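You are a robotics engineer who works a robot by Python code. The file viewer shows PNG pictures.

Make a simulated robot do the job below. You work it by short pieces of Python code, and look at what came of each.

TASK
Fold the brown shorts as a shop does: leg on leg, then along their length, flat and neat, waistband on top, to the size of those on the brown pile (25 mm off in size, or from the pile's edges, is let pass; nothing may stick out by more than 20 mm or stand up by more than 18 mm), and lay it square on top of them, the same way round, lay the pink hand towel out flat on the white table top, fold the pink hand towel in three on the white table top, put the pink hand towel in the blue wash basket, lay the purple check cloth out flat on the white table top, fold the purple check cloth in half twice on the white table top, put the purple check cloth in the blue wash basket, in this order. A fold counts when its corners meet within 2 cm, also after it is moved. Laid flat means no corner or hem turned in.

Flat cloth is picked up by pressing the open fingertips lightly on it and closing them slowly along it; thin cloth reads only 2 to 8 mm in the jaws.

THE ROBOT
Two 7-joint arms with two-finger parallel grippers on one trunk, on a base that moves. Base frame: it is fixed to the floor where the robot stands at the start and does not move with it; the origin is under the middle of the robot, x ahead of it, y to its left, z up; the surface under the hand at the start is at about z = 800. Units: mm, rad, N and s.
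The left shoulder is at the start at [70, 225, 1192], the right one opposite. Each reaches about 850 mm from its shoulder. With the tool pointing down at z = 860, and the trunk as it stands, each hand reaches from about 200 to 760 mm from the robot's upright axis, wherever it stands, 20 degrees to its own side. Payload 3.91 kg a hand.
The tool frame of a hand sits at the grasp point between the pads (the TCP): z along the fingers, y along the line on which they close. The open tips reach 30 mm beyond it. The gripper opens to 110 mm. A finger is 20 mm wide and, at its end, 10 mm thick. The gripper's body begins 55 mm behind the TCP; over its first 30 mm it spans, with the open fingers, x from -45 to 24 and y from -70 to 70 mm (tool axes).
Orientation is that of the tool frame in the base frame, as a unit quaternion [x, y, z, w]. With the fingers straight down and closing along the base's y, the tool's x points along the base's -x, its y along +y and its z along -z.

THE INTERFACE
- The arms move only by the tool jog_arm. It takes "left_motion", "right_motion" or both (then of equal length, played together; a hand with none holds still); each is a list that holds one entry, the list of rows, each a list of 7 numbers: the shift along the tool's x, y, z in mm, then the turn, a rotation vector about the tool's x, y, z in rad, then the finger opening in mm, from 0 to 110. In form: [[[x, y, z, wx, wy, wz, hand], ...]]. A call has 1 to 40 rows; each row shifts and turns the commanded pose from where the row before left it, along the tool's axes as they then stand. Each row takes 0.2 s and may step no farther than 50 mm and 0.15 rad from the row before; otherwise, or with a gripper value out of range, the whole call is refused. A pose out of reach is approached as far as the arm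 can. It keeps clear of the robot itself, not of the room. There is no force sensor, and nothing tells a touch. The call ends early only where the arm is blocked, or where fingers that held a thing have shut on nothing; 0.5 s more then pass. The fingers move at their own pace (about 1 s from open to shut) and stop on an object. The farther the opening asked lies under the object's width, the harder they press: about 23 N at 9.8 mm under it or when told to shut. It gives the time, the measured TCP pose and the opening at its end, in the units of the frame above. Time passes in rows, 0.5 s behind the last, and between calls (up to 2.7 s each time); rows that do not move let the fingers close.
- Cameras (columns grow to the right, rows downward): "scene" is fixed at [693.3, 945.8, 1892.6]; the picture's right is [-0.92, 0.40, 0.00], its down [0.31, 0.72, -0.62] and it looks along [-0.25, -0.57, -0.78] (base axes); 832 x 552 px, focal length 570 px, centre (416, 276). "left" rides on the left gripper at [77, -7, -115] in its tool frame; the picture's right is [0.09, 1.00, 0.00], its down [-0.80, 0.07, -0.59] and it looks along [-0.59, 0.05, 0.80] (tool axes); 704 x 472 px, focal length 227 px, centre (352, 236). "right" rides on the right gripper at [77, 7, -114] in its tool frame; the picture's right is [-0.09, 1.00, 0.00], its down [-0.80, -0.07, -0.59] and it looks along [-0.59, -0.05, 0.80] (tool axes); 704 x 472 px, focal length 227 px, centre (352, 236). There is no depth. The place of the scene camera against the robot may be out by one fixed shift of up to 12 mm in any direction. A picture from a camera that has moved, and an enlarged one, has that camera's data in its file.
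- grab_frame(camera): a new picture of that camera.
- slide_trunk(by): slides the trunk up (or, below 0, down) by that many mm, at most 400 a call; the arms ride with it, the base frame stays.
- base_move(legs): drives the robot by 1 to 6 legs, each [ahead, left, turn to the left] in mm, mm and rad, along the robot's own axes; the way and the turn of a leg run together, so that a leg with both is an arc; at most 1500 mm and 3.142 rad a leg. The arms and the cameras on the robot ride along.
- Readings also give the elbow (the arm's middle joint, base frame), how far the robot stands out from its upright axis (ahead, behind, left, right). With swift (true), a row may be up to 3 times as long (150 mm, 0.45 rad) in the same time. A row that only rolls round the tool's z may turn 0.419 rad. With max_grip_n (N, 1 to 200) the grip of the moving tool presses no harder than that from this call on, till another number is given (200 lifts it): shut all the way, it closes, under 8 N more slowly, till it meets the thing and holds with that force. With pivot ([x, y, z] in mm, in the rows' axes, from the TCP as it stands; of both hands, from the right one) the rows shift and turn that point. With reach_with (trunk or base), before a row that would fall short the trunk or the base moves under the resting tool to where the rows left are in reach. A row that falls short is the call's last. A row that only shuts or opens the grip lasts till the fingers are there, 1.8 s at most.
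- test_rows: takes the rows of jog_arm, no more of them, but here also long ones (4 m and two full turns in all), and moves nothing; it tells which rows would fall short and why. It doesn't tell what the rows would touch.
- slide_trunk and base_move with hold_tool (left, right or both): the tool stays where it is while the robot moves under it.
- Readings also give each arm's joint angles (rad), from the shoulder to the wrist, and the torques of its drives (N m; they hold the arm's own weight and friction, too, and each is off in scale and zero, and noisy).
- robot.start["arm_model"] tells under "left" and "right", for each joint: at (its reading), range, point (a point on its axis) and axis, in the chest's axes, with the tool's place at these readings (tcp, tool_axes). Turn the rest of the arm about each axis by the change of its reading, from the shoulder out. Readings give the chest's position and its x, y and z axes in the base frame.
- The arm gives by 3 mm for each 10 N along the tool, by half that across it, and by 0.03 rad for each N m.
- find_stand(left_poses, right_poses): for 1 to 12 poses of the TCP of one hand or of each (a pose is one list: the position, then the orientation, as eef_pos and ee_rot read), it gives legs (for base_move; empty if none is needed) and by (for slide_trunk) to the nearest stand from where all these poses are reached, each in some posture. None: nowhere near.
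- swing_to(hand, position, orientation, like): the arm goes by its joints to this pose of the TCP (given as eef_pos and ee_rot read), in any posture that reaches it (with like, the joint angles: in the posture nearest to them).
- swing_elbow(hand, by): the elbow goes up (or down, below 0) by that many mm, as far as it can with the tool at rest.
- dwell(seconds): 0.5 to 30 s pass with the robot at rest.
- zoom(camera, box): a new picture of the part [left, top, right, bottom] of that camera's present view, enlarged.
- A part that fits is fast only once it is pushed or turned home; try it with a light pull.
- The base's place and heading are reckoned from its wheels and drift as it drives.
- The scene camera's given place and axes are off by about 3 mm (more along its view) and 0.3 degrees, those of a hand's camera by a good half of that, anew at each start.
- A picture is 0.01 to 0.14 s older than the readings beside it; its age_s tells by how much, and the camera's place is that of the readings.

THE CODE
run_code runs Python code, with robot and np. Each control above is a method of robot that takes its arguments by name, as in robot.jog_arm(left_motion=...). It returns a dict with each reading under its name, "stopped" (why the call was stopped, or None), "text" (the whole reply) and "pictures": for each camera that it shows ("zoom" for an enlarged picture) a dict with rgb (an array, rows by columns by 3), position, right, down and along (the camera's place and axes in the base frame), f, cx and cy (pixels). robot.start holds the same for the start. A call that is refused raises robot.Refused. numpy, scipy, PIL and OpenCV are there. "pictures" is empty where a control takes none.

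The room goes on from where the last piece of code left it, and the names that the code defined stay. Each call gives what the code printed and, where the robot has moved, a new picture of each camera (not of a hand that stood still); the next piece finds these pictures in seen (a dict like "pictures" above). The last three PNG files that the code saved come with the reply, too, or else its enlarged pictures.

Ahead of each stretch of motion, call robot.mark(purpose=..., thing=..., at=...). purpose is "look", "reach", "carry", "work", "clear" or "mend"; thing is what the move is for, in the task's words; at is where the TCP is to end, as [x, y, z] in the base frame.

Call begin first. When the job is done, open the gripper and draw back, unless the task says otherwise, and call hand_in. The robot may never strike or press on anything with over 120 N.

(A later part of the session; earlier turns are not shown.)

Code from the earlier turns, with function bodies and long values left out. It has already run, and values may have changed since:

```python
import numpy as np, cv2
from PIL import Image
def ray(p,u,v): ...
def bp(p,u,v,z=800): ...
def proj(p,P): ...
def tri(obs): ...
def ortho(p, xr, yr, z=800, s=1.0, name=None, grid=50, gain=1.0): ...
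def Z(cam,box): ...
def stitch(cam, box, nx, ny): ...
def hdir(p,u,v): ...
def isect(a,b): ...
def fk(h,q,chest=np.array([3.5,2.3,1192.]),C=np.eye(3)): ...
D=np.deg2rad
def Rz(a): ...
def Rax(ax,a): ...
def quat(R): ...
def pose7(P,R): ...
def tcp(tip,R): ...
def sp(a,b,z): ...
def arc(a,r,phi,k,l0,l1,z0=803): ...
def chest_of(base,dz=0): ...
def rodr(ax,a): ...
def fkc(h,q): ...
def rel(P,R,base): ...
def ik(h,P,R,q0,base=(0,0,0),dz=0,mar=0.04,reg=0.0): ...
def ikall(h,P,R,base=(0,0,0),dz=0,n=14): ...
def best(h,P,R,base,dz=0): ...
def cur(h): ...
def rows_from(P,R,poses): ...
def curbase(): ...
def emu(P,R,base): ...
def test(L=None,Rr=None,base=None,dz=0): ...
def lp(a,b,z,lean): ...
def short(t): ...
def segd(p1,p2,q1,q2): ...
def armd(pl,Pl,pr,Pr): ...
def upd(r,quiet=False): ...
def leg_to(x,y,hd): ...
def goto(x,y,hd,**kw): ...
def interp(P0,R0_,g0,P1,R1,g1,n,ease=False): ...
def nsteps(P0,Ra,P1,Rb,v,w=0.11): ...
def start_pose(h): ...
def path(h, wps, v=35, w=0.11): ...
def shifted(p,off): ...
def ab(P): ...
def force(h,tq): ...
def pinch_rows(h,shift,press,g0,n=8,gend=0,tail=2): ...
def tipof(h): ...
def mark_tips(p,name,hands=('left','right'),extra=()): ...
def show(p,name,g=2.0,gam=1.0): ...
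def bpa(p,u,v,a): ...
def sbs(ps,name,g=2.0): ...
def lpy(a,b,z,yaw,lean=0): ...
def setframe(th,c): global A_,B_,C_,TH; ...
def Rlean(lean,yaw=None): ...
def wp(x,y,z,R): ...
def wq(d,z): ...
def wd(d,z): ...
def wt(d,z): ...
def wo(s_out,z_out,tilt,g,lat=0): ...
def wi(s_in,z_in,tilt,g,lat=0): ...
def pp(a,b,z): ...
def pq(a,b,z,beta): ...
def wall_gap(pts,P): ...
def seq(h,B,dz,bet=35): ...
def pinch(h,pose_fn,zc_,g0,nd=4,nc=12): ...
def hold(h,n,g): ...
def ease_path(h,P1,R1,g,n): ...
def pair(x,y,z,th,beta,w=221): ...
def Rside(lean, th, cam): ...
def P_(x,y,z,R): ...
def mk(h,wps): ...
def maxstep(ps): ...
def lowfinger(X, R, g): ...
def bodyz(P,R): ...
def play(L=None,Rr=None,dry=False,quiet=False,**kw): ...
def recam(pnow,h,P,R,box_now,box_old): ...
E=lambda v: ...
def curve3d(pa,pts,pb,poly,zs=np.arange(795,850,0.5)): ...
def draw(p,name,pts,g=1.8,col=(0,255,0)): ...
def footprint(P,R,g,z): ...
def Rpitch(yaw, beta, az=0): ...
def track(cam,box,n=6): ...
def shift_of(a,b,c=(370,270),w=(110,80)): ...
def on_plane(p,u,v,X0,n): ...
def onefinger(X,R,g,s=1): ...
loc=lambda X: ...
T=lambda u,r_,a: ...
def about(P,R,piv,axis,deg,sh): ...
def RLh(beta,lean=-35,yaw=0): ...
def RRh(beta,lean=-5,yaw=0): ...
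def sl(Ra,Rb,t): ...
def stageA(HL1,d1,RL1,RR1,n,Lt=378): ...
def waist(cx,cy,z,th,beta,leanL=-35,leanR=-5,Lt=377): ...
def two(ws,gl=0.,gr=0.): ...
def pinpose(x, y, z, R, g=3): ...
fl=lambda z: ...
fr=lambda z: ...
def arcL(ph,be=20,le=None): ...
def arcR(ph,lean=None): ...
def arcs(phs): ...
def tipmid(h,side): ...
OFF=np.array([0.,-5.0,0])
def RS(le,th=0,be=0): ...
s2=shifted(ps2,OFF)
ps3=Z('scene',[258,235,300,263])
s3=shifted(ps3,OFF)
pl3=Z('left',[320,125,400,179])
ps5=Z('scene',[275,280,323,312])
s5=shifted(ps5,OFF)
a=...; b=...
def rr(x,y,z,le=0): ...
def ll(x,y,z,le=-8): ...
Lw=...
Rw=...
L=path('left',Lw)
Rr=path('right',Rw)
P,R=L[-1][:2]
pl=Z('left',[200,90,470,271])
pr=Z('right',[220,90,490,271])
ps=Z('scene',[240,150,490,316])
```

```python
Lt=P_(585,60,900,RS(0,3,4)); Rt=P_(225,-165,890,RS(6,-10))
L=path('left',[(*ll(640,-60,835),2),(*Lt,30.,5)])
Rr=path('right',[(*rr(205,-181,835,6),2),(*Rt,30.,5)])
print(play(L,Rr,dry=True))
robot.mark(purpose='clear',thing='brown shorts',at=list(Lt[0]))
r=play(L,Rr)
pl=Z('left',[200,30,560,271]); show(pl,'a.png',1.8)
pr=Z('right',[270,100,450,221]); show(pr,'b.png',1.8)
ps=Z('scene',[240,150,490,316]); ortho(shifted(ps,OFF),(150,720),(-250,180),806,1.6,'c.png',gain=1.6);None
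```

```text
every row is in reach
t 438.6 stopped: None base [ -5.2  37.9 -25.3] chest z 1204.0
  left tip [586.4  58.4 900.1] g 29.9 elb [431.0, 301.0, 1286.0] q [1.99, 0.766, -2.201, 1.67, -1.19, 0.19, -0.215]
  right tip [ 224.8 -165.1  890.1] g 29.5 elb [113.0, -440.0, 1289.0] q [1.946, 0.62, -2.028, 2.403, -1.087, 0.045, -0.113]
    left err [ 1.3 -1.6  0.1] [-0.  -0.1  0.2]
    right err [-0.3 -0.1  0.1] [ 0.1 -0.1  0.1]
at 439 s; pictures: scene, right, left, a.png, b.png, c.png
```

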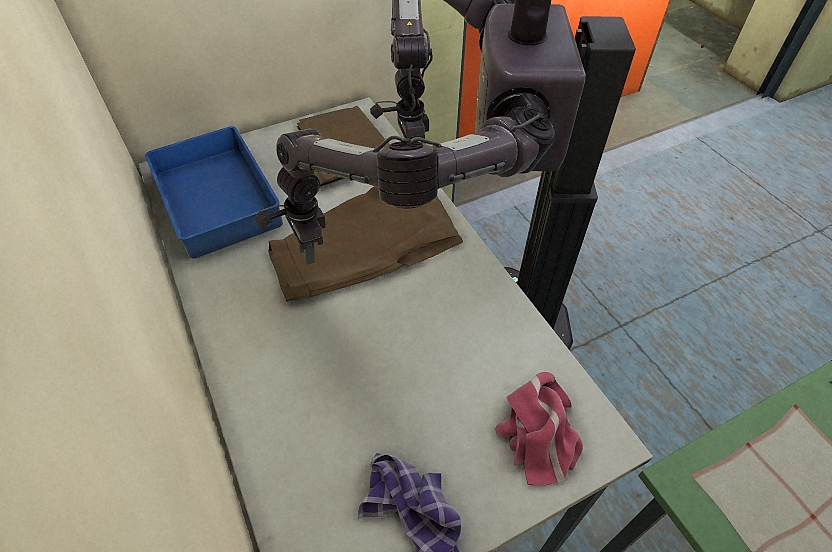

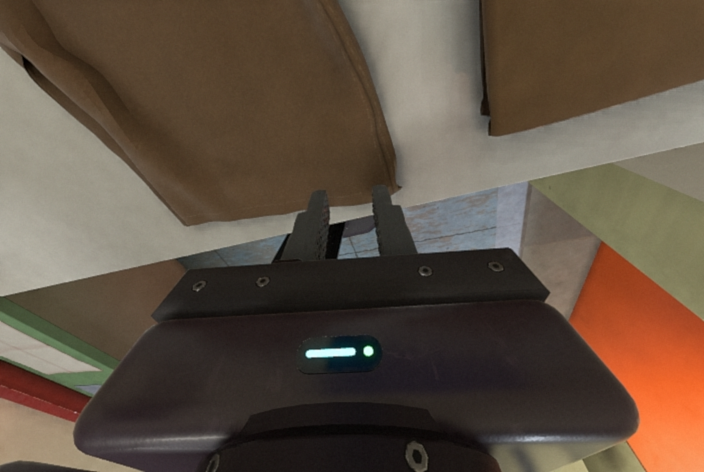

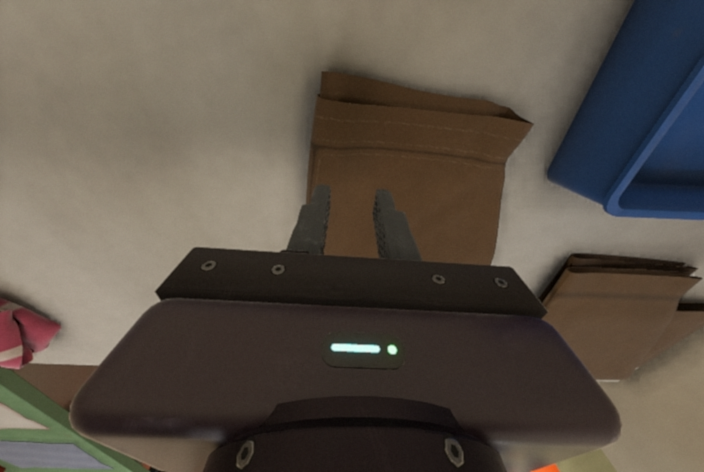

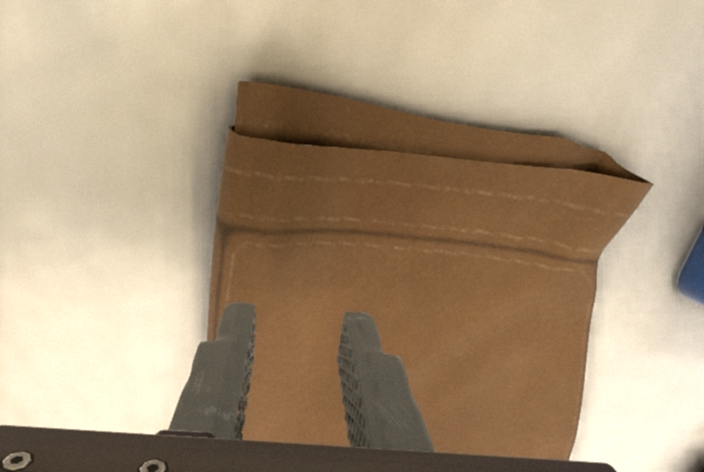

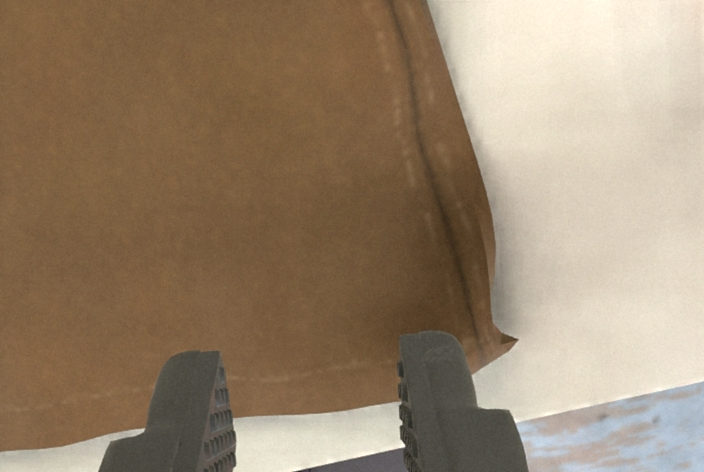

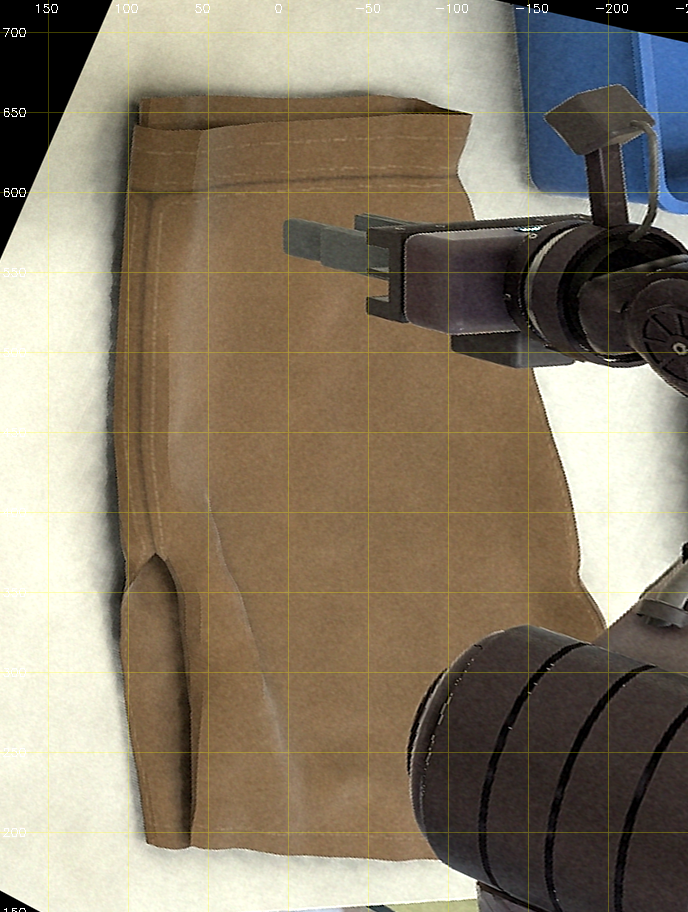

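```python
ps3=Z('scene',[258,228,300,256]); s3=shifted(ps3,OFF); show(ps3,'a.png',2.0)
ps5=Z('scene',[385,215,475,275]); show(ps5,'b.png',2.0); s5=shifted(ps5,OFF)
pr5=Z('right',[0,0,340,228]); show(pr5,'c.png',2.0)
print([bp(pr,*q,808).round(0) for q in [(518,340),(495,250),(428,0),(478,345),(5,450)]])
print([bp(pl,*q,810).round(0) for q in [(652,183),(605,153),(598,260),(238,82),(230,128)]])
```

```text
[array([ 192., -202.,  808.]), array([ 217., -200.,  808.]), array([ 275., -194.,  808.]), array([ 192., -191.,  808.]), array([188., -43., 808.])]
[array([ 651., -109.,  810.]), array([660., -79., 810.]), array([ 613., -101.,  810.]), array([663.,  95., 810.]), array([645.,  98., 810.])]
at 439 s; pictures: a.png, b.png, c.png
```

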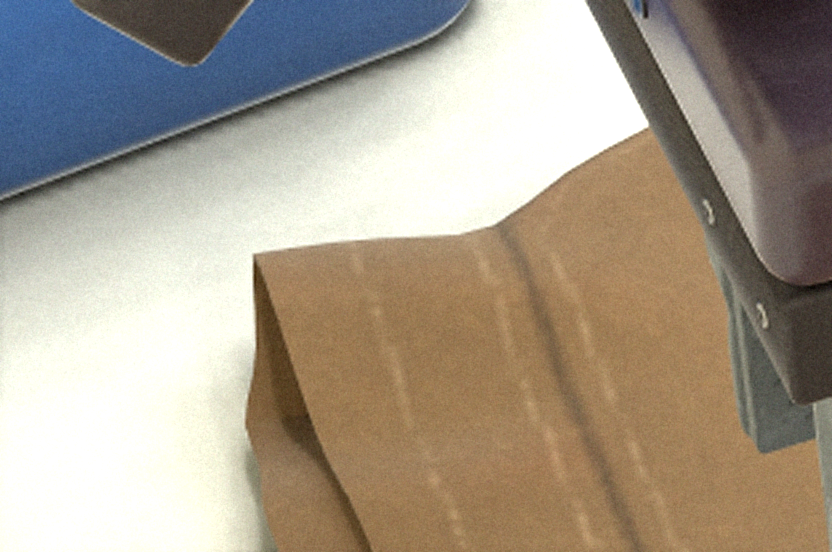

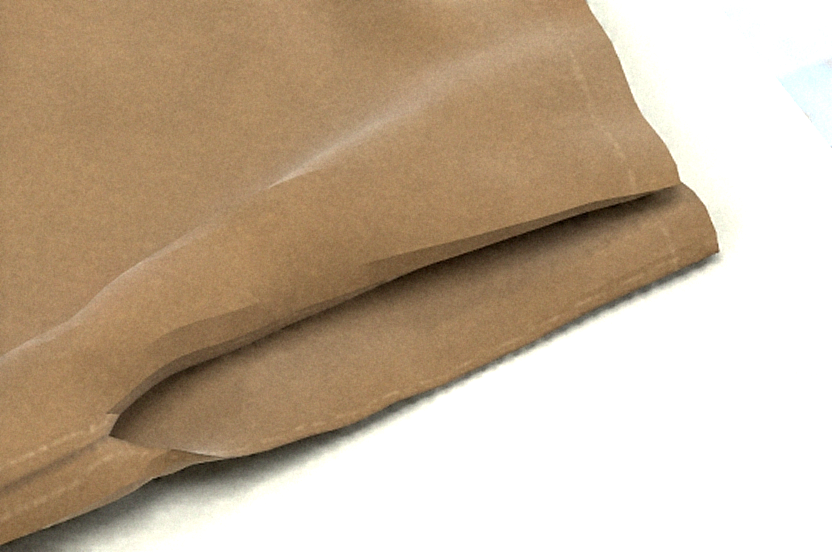

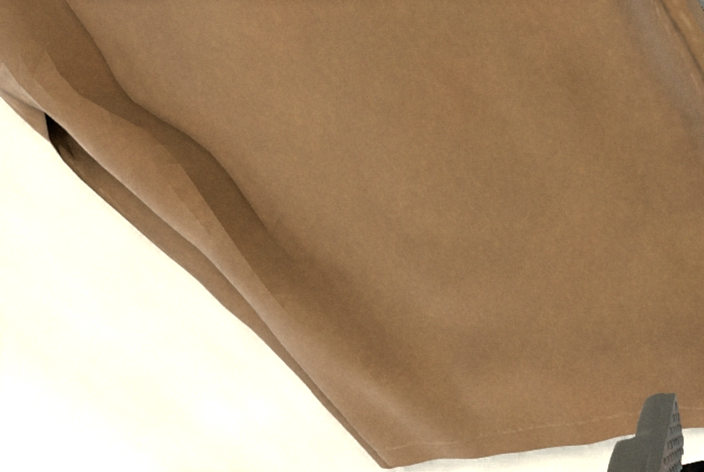

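```python
def RX(th=0,le=0):
    # jaws close along heading th, camera on the right; le>0: body toward the right
    return Rax(np.array([np.cos(D(th)),np.sin(D(th)),0]),le)@Rside(0,th-90,-1)
print(RX(0).round(2))
Lp=[(*P_(530,45,850,RX(0)),70),(*P_(530,50,810,RX(0)),70),(*P_(530,80,806,RX(0)),70),(*P_(560,95,804,RX(0)),70)]
Rp=[(*P_(280,0,850,RX(6,8)),70),(*P_(280,15,810,RX(6,8)),70),(*P_(280,45,806,RX(6,8)),70),(*P_(280,70,804,RX(6,8)),70)]
print(short(test(Lp,Rp)))
print(short(test(Lp,Rp,base=(-5,38,-5))))
print(short(test(Lp,Rp,base=(-20,110,-15))))
```

```text
[[ 0. -1.  0.]
 [-1. -0.  0.]
 [ 0.  0. -1.]]
every row is in reach
every row is in reach
every row is in reach
at 439 s; pictures: scene
```

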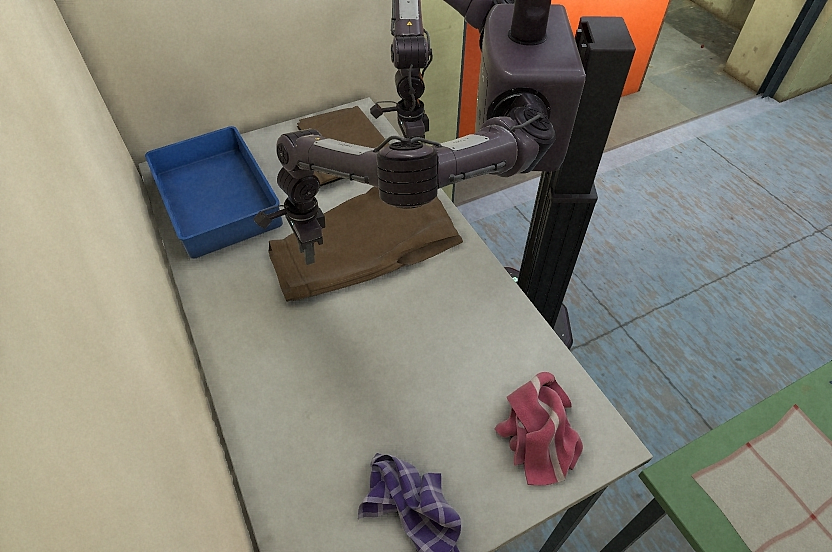

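```python
RL1=RX(0);RR1=RX(10,3)
L=path('left',[(*P_(560,56,870,RX(25)),70.,10),(*P_(555,55,830,RL1),70.,4),(*P_(555,55,809,RL1),70.,3),(*P_(555,55,809,RL1),70.,1)])
Rr=path('right',[(*P_(270,0,865,RX(25,3)),70.,10),(*P_(280,15,830,RR1),70.,4),(*P_(280,16,809,RR1),70.,3),(*P_(280,16,809,RR1),70.,1)])
print(maxstep(L),maxstep(Rr),play(L,Rr,dry=True))
robot.mark(purpose='reach',thing='brown shorts',at=list(Rr[-1][0]))
r=play(L,Rr,quiet=True)
pa=Z('scene',[240,150,490,316]); la=r['pictures']['left']; ra=r['pictures']['right']
L=path('left',[(*P_(555,78,808.5,RL1),70.,5)]);Rr=path('right',[(*P_(283,39,808.5,RR1),70.,5)])
robot.mark(purpose='work',thing='brown shorts',at=list(Rr[-1][0]))
r=play(L,Rr)
ps=Z('scene',[240,150,490,316])
a=ortho(shifted(pa,OFF),(150,720),(-250,180),806,1.3,gain=1.6);b=ortho(shifted(ps,OFF),(150,720),(-250,180),806,1.3,gain=1.6)
Image.fromarray(np.hstack([a,b])).save('a.png')
```

```text
(np.float64(0.119), np.float64(10.1)) (np.float64(0.096), np.float64(17.5)) every row is in reach
Traceback (most recent call last):
  File "code217", line 7, in <module>
    pa=Z('scene',[240,150,490,316]); la=r['pictures']['left']; ra=r['pictures']['right']
                                        ~~~~~~~~~~~~~^^^^^^^^
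KeyError: 'left'
at 443 s; pictures: scene, right, left, 806_zoom.png
```

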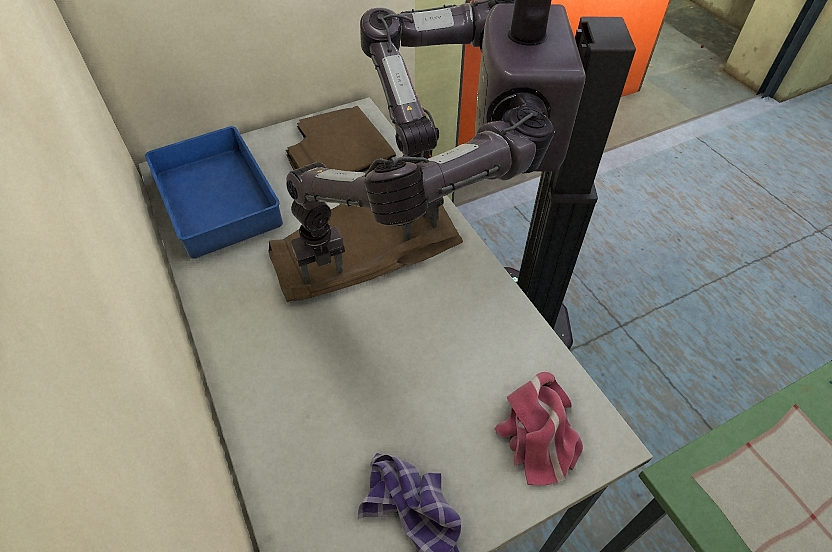

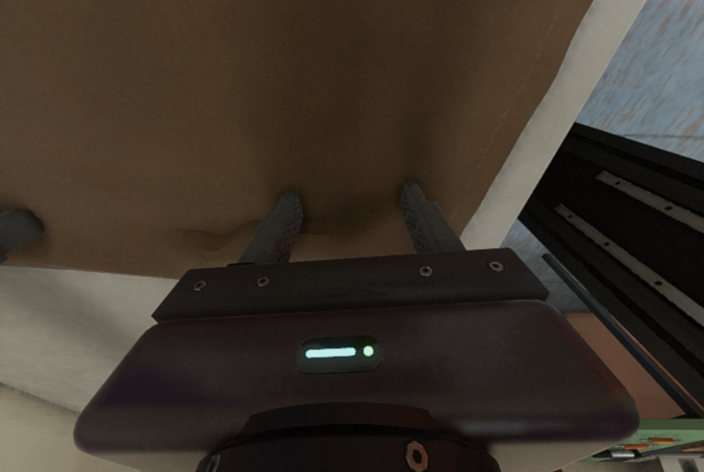

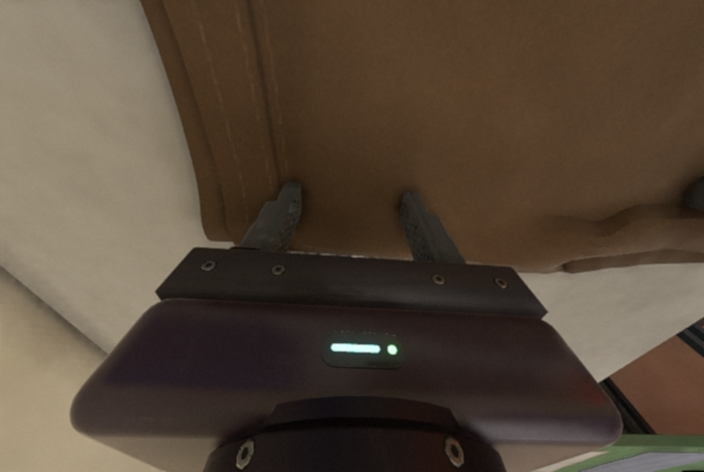

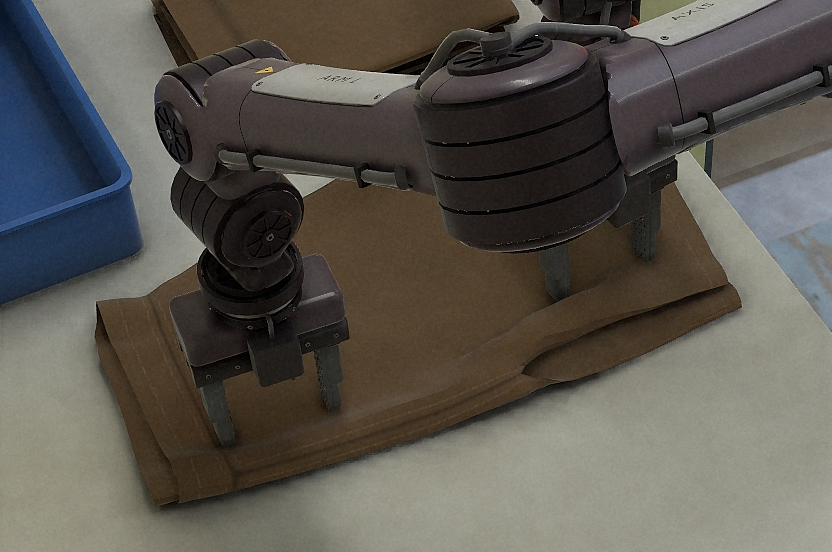

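```python
L=path('left',[(*P_(555,77,808.5,RL1),70.,5)]);Rr=path('right',[(*P_(283,39,808.5,RR1),70.,5)])
robot.mark(purpose='work',thing='brown shorts',at=list(Rr[-1][0]))
r=play(L,Rr)
ps=Z('scene',[240,150,490,316])
a=ortho(shifted(pa,OFF),(150,720),(-250,180),806,1.3,gain=1.6);b=ortho(shifted(ps,OFF),(150,720),(-250,180),806,1.3,gain=1.6)
Image.fromarray(np.hstack([a,b])).save('a.png')
```

```text
t 444.9 stopped: None base [ -5.2  37.9 -25.3] chest z 1204.6
  left tip [555.8  74.9 808.8] g 69.8 elb [439.0, 304.0, 1240.0] q [1.782, 0.796, -2.213, 1.662, -1.065, 0.099, -1.855]
  right tip [283.7  39.8 807.9] g 69.5 elb [260.0, -241.0, 1202.0] q [1.585, -0.216, -1.92, 1.77, -1.176, -0.051, 1.358]
    left err [ 0.8 -2.   0.3] [-0.2 -0.1  0.2]
    right err [ 0.6  0.9 -0.6] [-0.2 -0.1 -0. ]
at 445 s; pictures: scene, right, left, a.png
```

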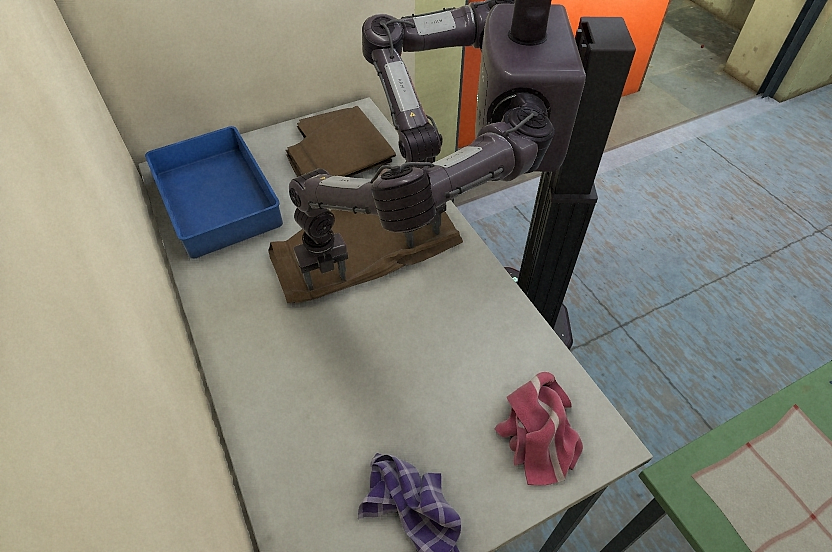

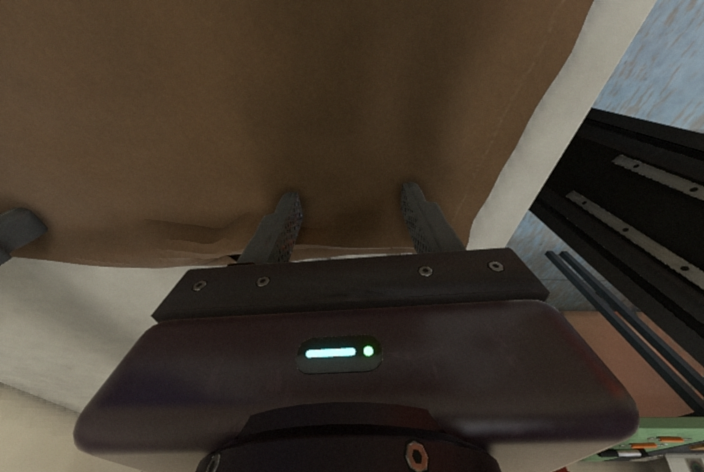

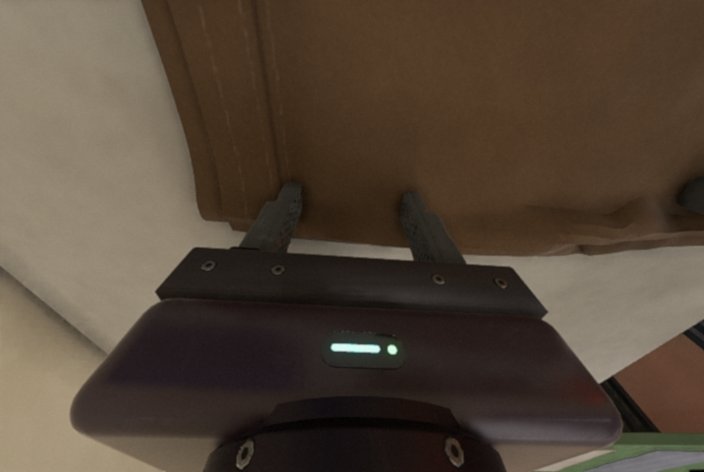

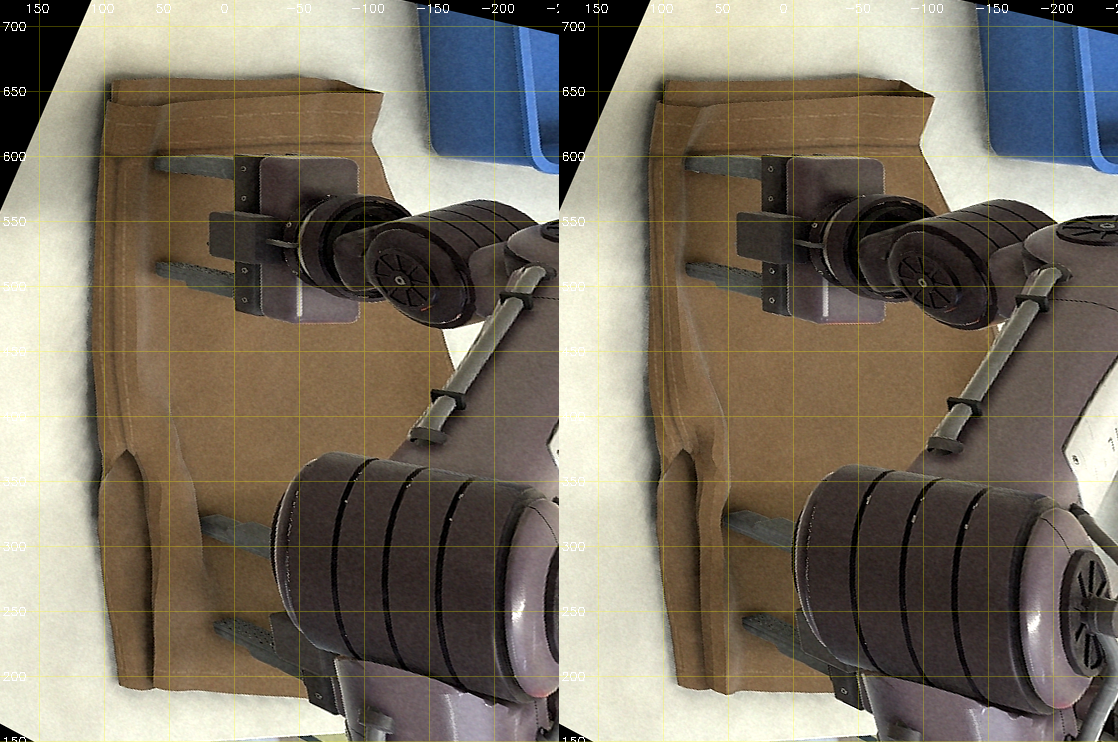

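```python
L=path('left',[(*P_(555,90,806.5,RL1),70.,3),(*P_(555,104,805,RL1),70.,4),(*P_(555,104,803.5,RL1),70.,2)])
Rr=path('right',[(*P_(283,55,806.5,RR1),70.,3),(*P_(283,78,806,RX(7,3)),70.,4),(*P_(283,80,803.5,RX(7,3)),70.,2)])
print(play(L,Rr,dry=True))
robot.mark(purpose='work',thing='brown shorts',at=list(Rr[-1][0]))
r=play(L,Rr)
pa=ps;ps=Z('scene',[240,150,490,316])
a=ortho(shifted(pa,OFF),(150,720),(-250,180),806,1.3,gain=1.6);b=ortho(shifted(ps,OFF),(150,720),(-250,180),806,1.3,gain=1.6)
Image.fromarray(np.hstack([a,b])).save('a.png')
show(Z('scene',[275,215,475,315]),'b.png',1.7)
```

```text
every row is in reach
t 447.2 stopped: None base [ -5.2  37.9 -25.3] chest z 1203.5
  left tip [556.2 101.4 805.3] g 69.8 elb [431.0, 329.0, 1230.0] q [1.758, 0.887, -2.178, 1.681, -1.093, 0.063, -1.925]
  right tip [283.4  79.9 804.7] g 69.5 elb [264.0, -203.0, 1192.0] q [1.553, -0.344, -1.904, 1.655, -1.201, -0.042, 1.429]
    left err [ 1.1 -2.4  1.8] [-0.3 -0.2  0.2]
    right err [0.3 0.1 1.2] [-0.4 -0.2  0.1]
at 447 s; pictures: scene, right, left, a.png, b.png
```

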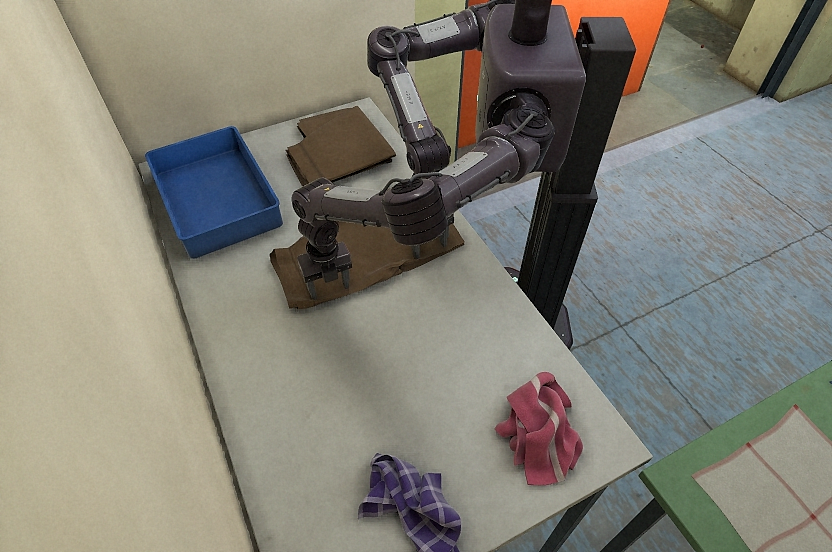

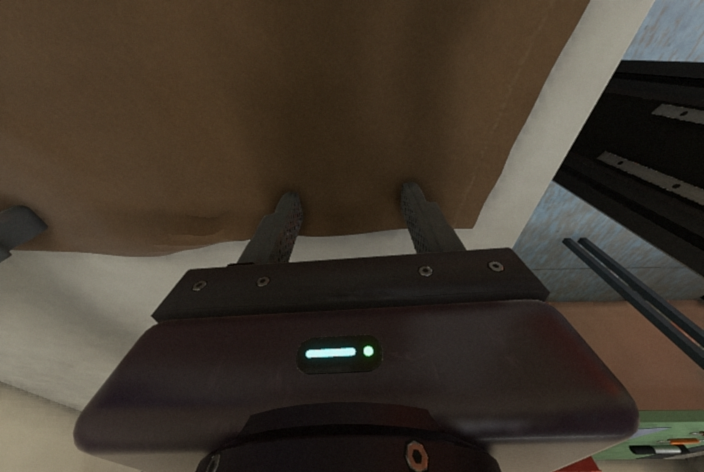

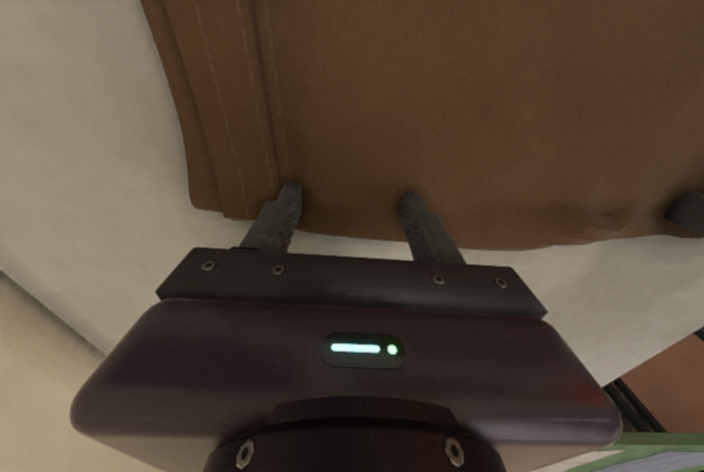

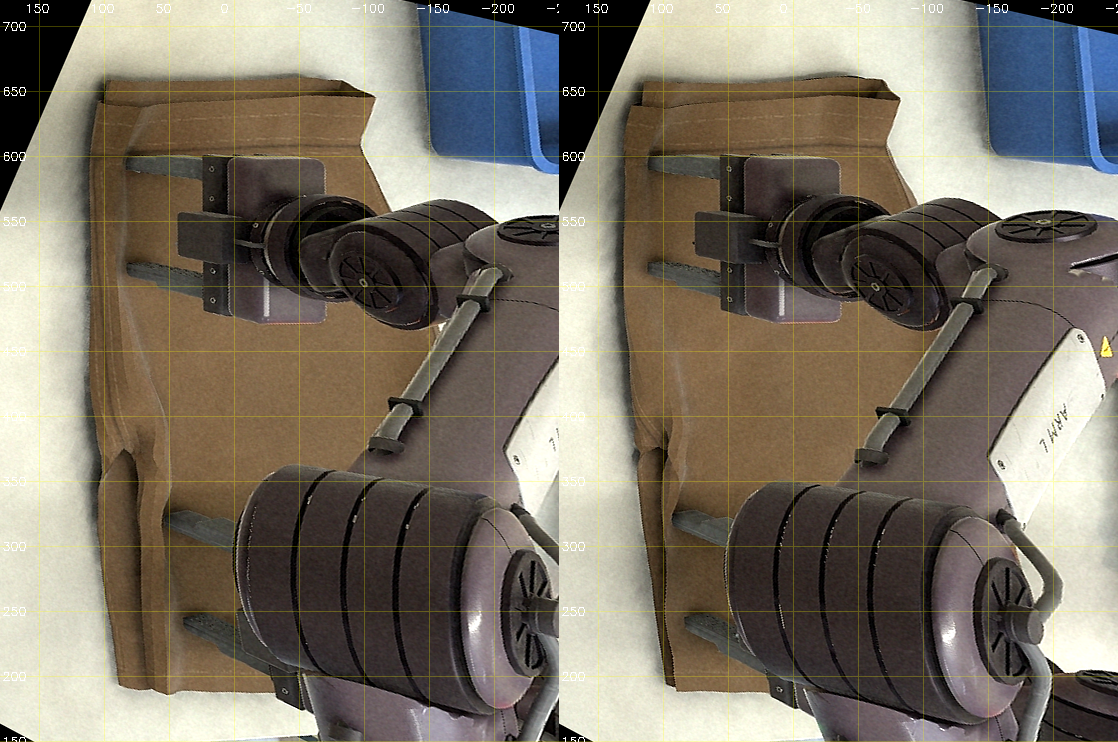

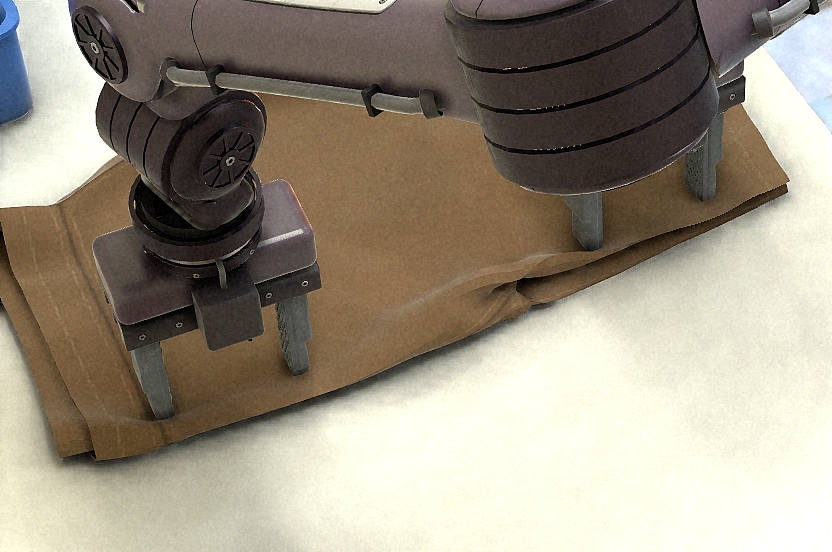

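```python
def presses(pts,R,g,zup=826,zdn=802.5):
    w=[]
    for i,(x,y) in enumerate(pts):
        w+=[(*P_(x,y,zup,R),g,2),(*P_(x,y,zdn,R),g,2),(*P_(x,y,zdn,R),g,1),(*P_(x,y,zup-4,R),g,1)]
    return w
w=[(*P_(558,104,824,RL1),70.,1)]+presses([(620,118),(535,120),(448,116)],RL1,33.)+presses([(368,101)],RX(8),33.,zup=832,zdn=803.5)+[(*P_(380,90,870,RX(8)),33.,2)]
L=path('left',w)
Rr=path('right',[(*P_(283,78,835,RX(7,3)),70.,2),(*P_(275,-120,900,RX(5,3)),70.,9)])
Rr+= [Rr[-1]]*(len(L)-len(Rr))
print(len(L),maxstep(L),play(L,Rr,dry=True))
robot.mark(purpose='work',thing='brown shorts',at=[368,101,834])
r=play(L,Rr)
ps=Z('scene',[240,150,490,316])
ortho(shifted(ps,OFF),(150,720),(-250,180),806,1.5,'a.png',gain=1.6)
show(Z('scene',[275,215,475,315]),'b.png',1.7)
```

```text
27 (np.float64(0.07), np.float64(43.6)) every row is in reach
t 453.0 stopped: None base [ -5.2  37.9 -25.3] chest z 1204.3
  left tip [381.5  87.8 870.1] g 32.8 elb [414.0, 361.0, 1244.0] q [1.847, 1.005, -2.042, 2.353, -1.299, -0.063, -1.258]
  right tip [ 275.  -118.8  900.5] g 69.5 elb [177.0, -391.0, 1279.0] q [1.854, 0.36, -1.862, 2.182, -1.215, 0.119, 1.276]
    left err [ 1.5 -2.1  0.1] [-0.2 -0.   0.1]
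    right err [-0.   1.2  0.5] [ 0.  -0.1  0.1]
at 453 s; pictures: scene, right, left, a.png, b.png
```

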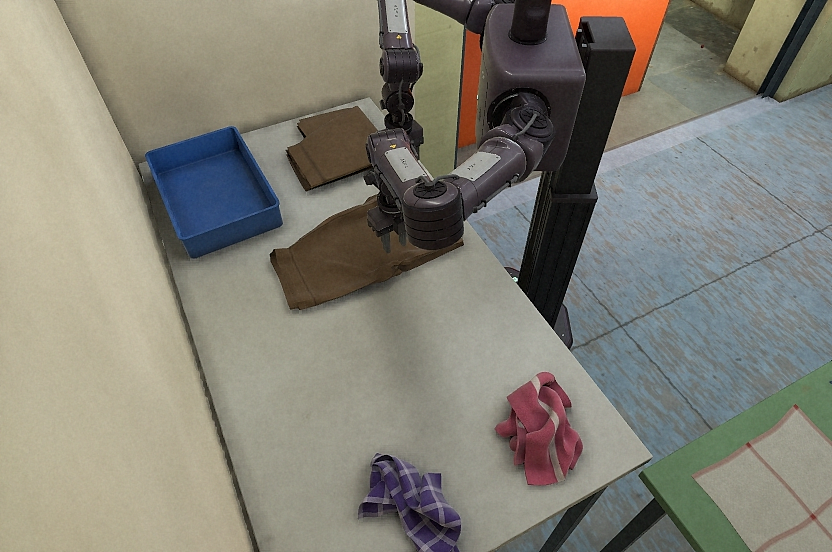

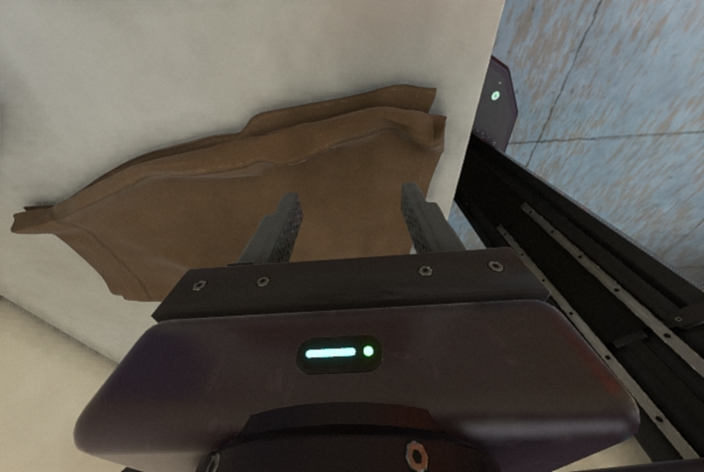

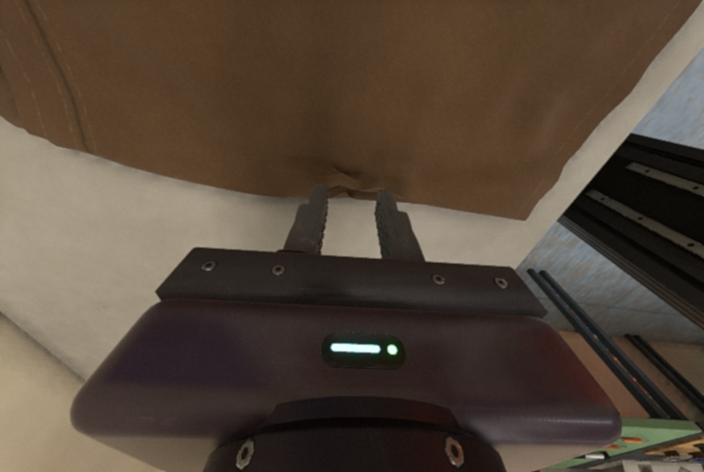

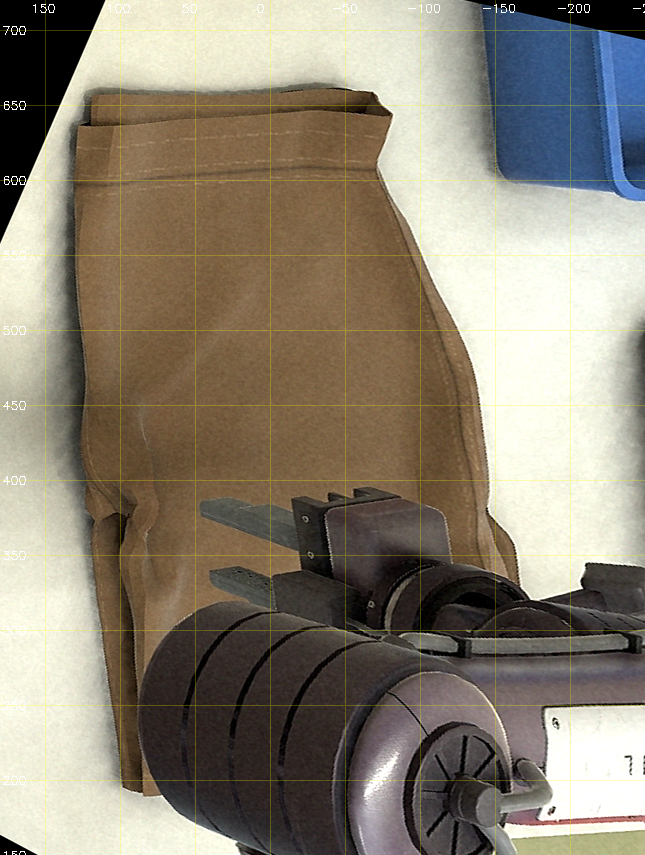

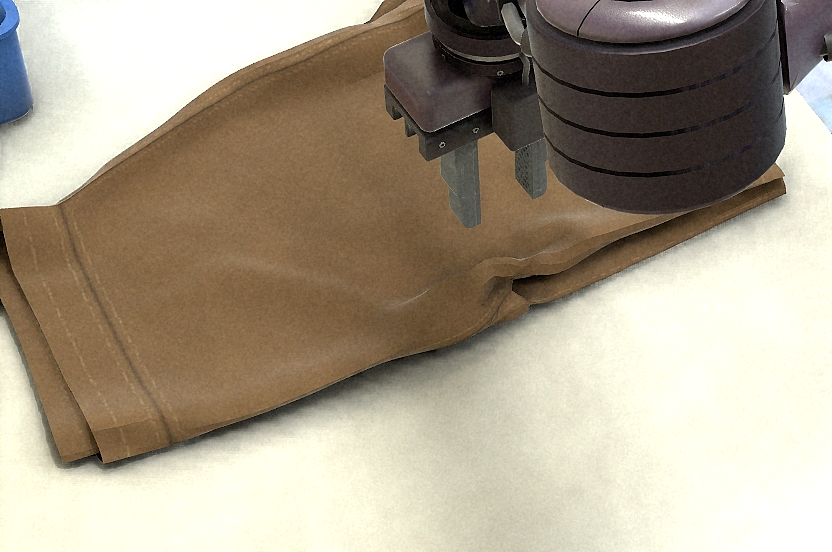

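```python
pr=Z('right',[0,60,260,260]); show(pr,'a.png',1.9)
pr2=Z('right',[220,60,470,228]); show(pr2,'b.png',1.9)
ps2=Z('scene',[260,185,385,268]); show(ps2,'c.png',1.9); s2=shifted(ps2,OFF)
```

```text
at 453 s; pictures: a.png, b.png, c.png
```

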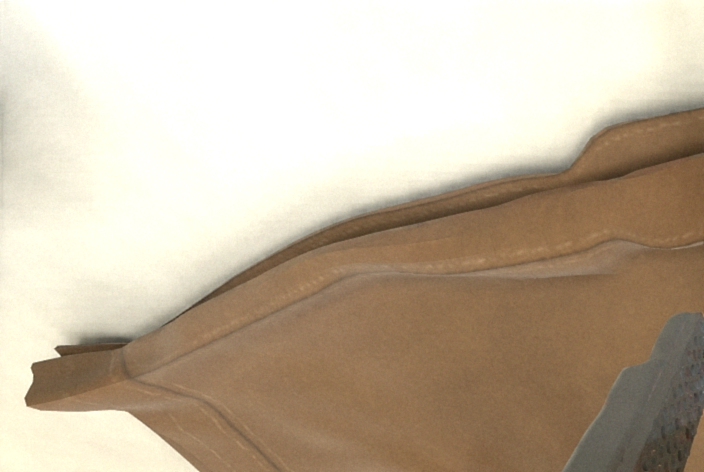

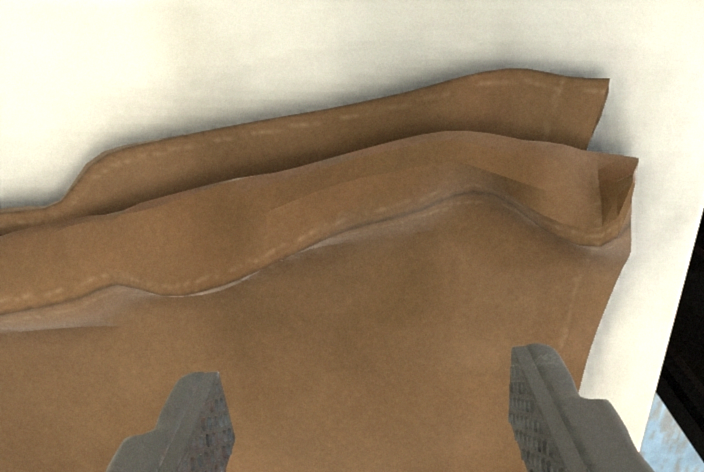

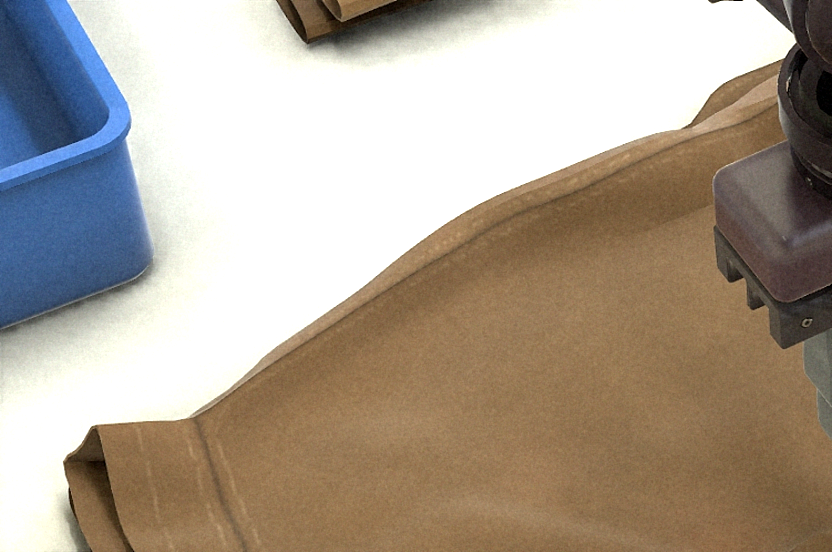

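```python
poly=[(195,418),(230,398),(275,362),(330,325),(400,280),(490,230),(570,193),(650,158),(700,135),(770,110)]
curve3d(pr,[(128,378),(200,345),(280,305),(350,275),(450,275),(540,260),(610,240)],s2,poly,zs=np.arange(800,850,.5))
print('R edge',[bp(pr,*q,811).round(0) for q in [(130,345),(250,280),(330,245),(450,215),(560,188),(700,155)]])
print('L edge',[bp(pr,*q,804).round(0) for q in [(250,268),(330,228),(450,192),(565,170),(605,130),(700,110)]])
print('L hem',[bp(pr2,*q,804).round(0) for q in [(300,112),(510,68),(609,79)]])
print('R edge',[bp(pr2,*q,811).round(0) for q in [(300,168),(450,130),(638,158)]])
print('R seam',[bp(pr2,*q,825).round(0) for q in [(190,295),(300,252),(480,190),(600,245)]])
print('waist',tri([(pr,27,405),(s2,93,425)]),tri([(pr,33,364),(s2,64,462)]),tri([(pr,55,348),(s2,68,492)]))
```

```text
(128, 378) [612.9 -54.8 830.5] 20.3
(200, 345) [576.4 -67.9 822. ] 0.3
(280, 305) [524.6 -88.9 822. ] 0.4
(350, 275) [ 486.3 -102.6  820.5] 0.7
(450, 275) [ 437.  -105.9  828. ] 0.0
(540, 260) [ 396.4 -112.7  828.5] 0.6
(610, 240) [ 366.6 -119.8  825. ] 0.7
R edge [array([626., -61., 811.]), array([542., -96., 811.]), array([ 496., -112.,  811.]), array([ 437., -125.,  811.]), array([ 387., -136.,  811.]), array([ 328., -149.,  811.])]
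L edge [array([546., -99., 804.]), array([ 498., -117.,  804.]), array([ 438., -133.,  804.]), array([ 386., -141.,  804.]), array([ 366., -156.,  804.]), array([ 327., -163.,  804.])]
L hem [array([ 299., -169.,  804.]), array([ 233., -180.,  804.]), array([ 201., -177.,  804.])]
R edge [array([ 299., -154.,  811.]), array([ 251., -165.,  811.]), array([ 189., -156.,  811.])]
R seam [array([ 339., -116.,  825.]), array([ 300., -131.,  825.]), array([ 242., -150.,  825.]), array([ 200., -133.,  825.])]
waist (array([646.76, -48.67, 844.05]), [np.float64(2.6), np.float64(2.6)]) (array([660.72, -56.46, 821.98]), [np.float64(3.3), np.float64(3.3)]) (array([663.48, -56.15, 807.77]), [np.float64(4.8), np.float64(4.8)])
at 453 s; pictures: none, as the robot has not moved
```

```python
def opress(x,y,th,g,zdn=802.8,ztop=838,back=22):
    R=RX(th);n=np.array([-np.sin(D(th)),np.cos(D(th))])
    a=np.array([x,y])+back*n
    return [(*P_(*a,ztop,R),g,3),(*P_(x+2*n[0],y+2*n[1],810,R),g,2),(*P_(x,y,zdn,R),g,1),(*P_(x,y,zdn,R),g,1),(*P_(x,y,828,R),g,1)]
wl=[(*P_(440,-50,860,RX(10)),33.,4)]+opress(470,-117,10,33.)+opress(556,-90,22,33.)+opress(630,-70,8,24.,ztop=850,back=34)+[(*P_(560,-20,880,RX(8)),50.,3)]
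wr=[(*P_(222,-125,865,RX(-8)),33.,4)]+opress(222,-155,-10,33.)+opress(305,-144,14,33.)+opress(388,-129,8,33.)+[(*P_(385,-125,880,RX(5)),60.,3)]
L=path('left',wl);Rr=path('right',wr)
print(len(L),len(Rr),maxstep(L),maxstep(Rr),play(L,Rr,dry=True))
robot.mark(purpose='work',thing='brown shorts',at=[630,-70,833])
r=play(L,Rr)
ps=Z('scene',[240,150,490,316])
ortho(shifted(ps,OFF),(150,720),(-250,180),806,1.5,'a.png',gain=1.6)
pr=Z('right',[40,30,600,260]); show(pr,'b.png',1.9)
pl=Z('left',[130,100,400,260]); show(pl,'c.png',1.9)
```

```text
31 31 (np.float64(0.081), np.float64(38.2)) (np.float64(0.14), np.float64(29.5)) every row is in reach
t 459.9 stopped: None base [ -5.2  37.9 -25.3] chest z 1203.5
  left tip [561.4 -22.3 879.3] g 50.0 elb [450.0, 233.0, 1261.0] q [1.822, 0.557, -2.049, 1.513, -1.237, 0.229, -1.618]
  right tip [ 385.3 -124.1  880. ] g 60.1 elb [217.0, -342.0, 1265.0] q [1.801, 0.15, -1.915, 1.716, -1.234, 0.178, 1.031]
    left err [ 1.5 -2.3 -0.7] [-0.   0.2  0. ]
    right err [0.3 0.9 0. ] [-0.1  0.1 -0.1]
at 460 s; pictures: scene, right, left, a.png, b.png, c.png
```

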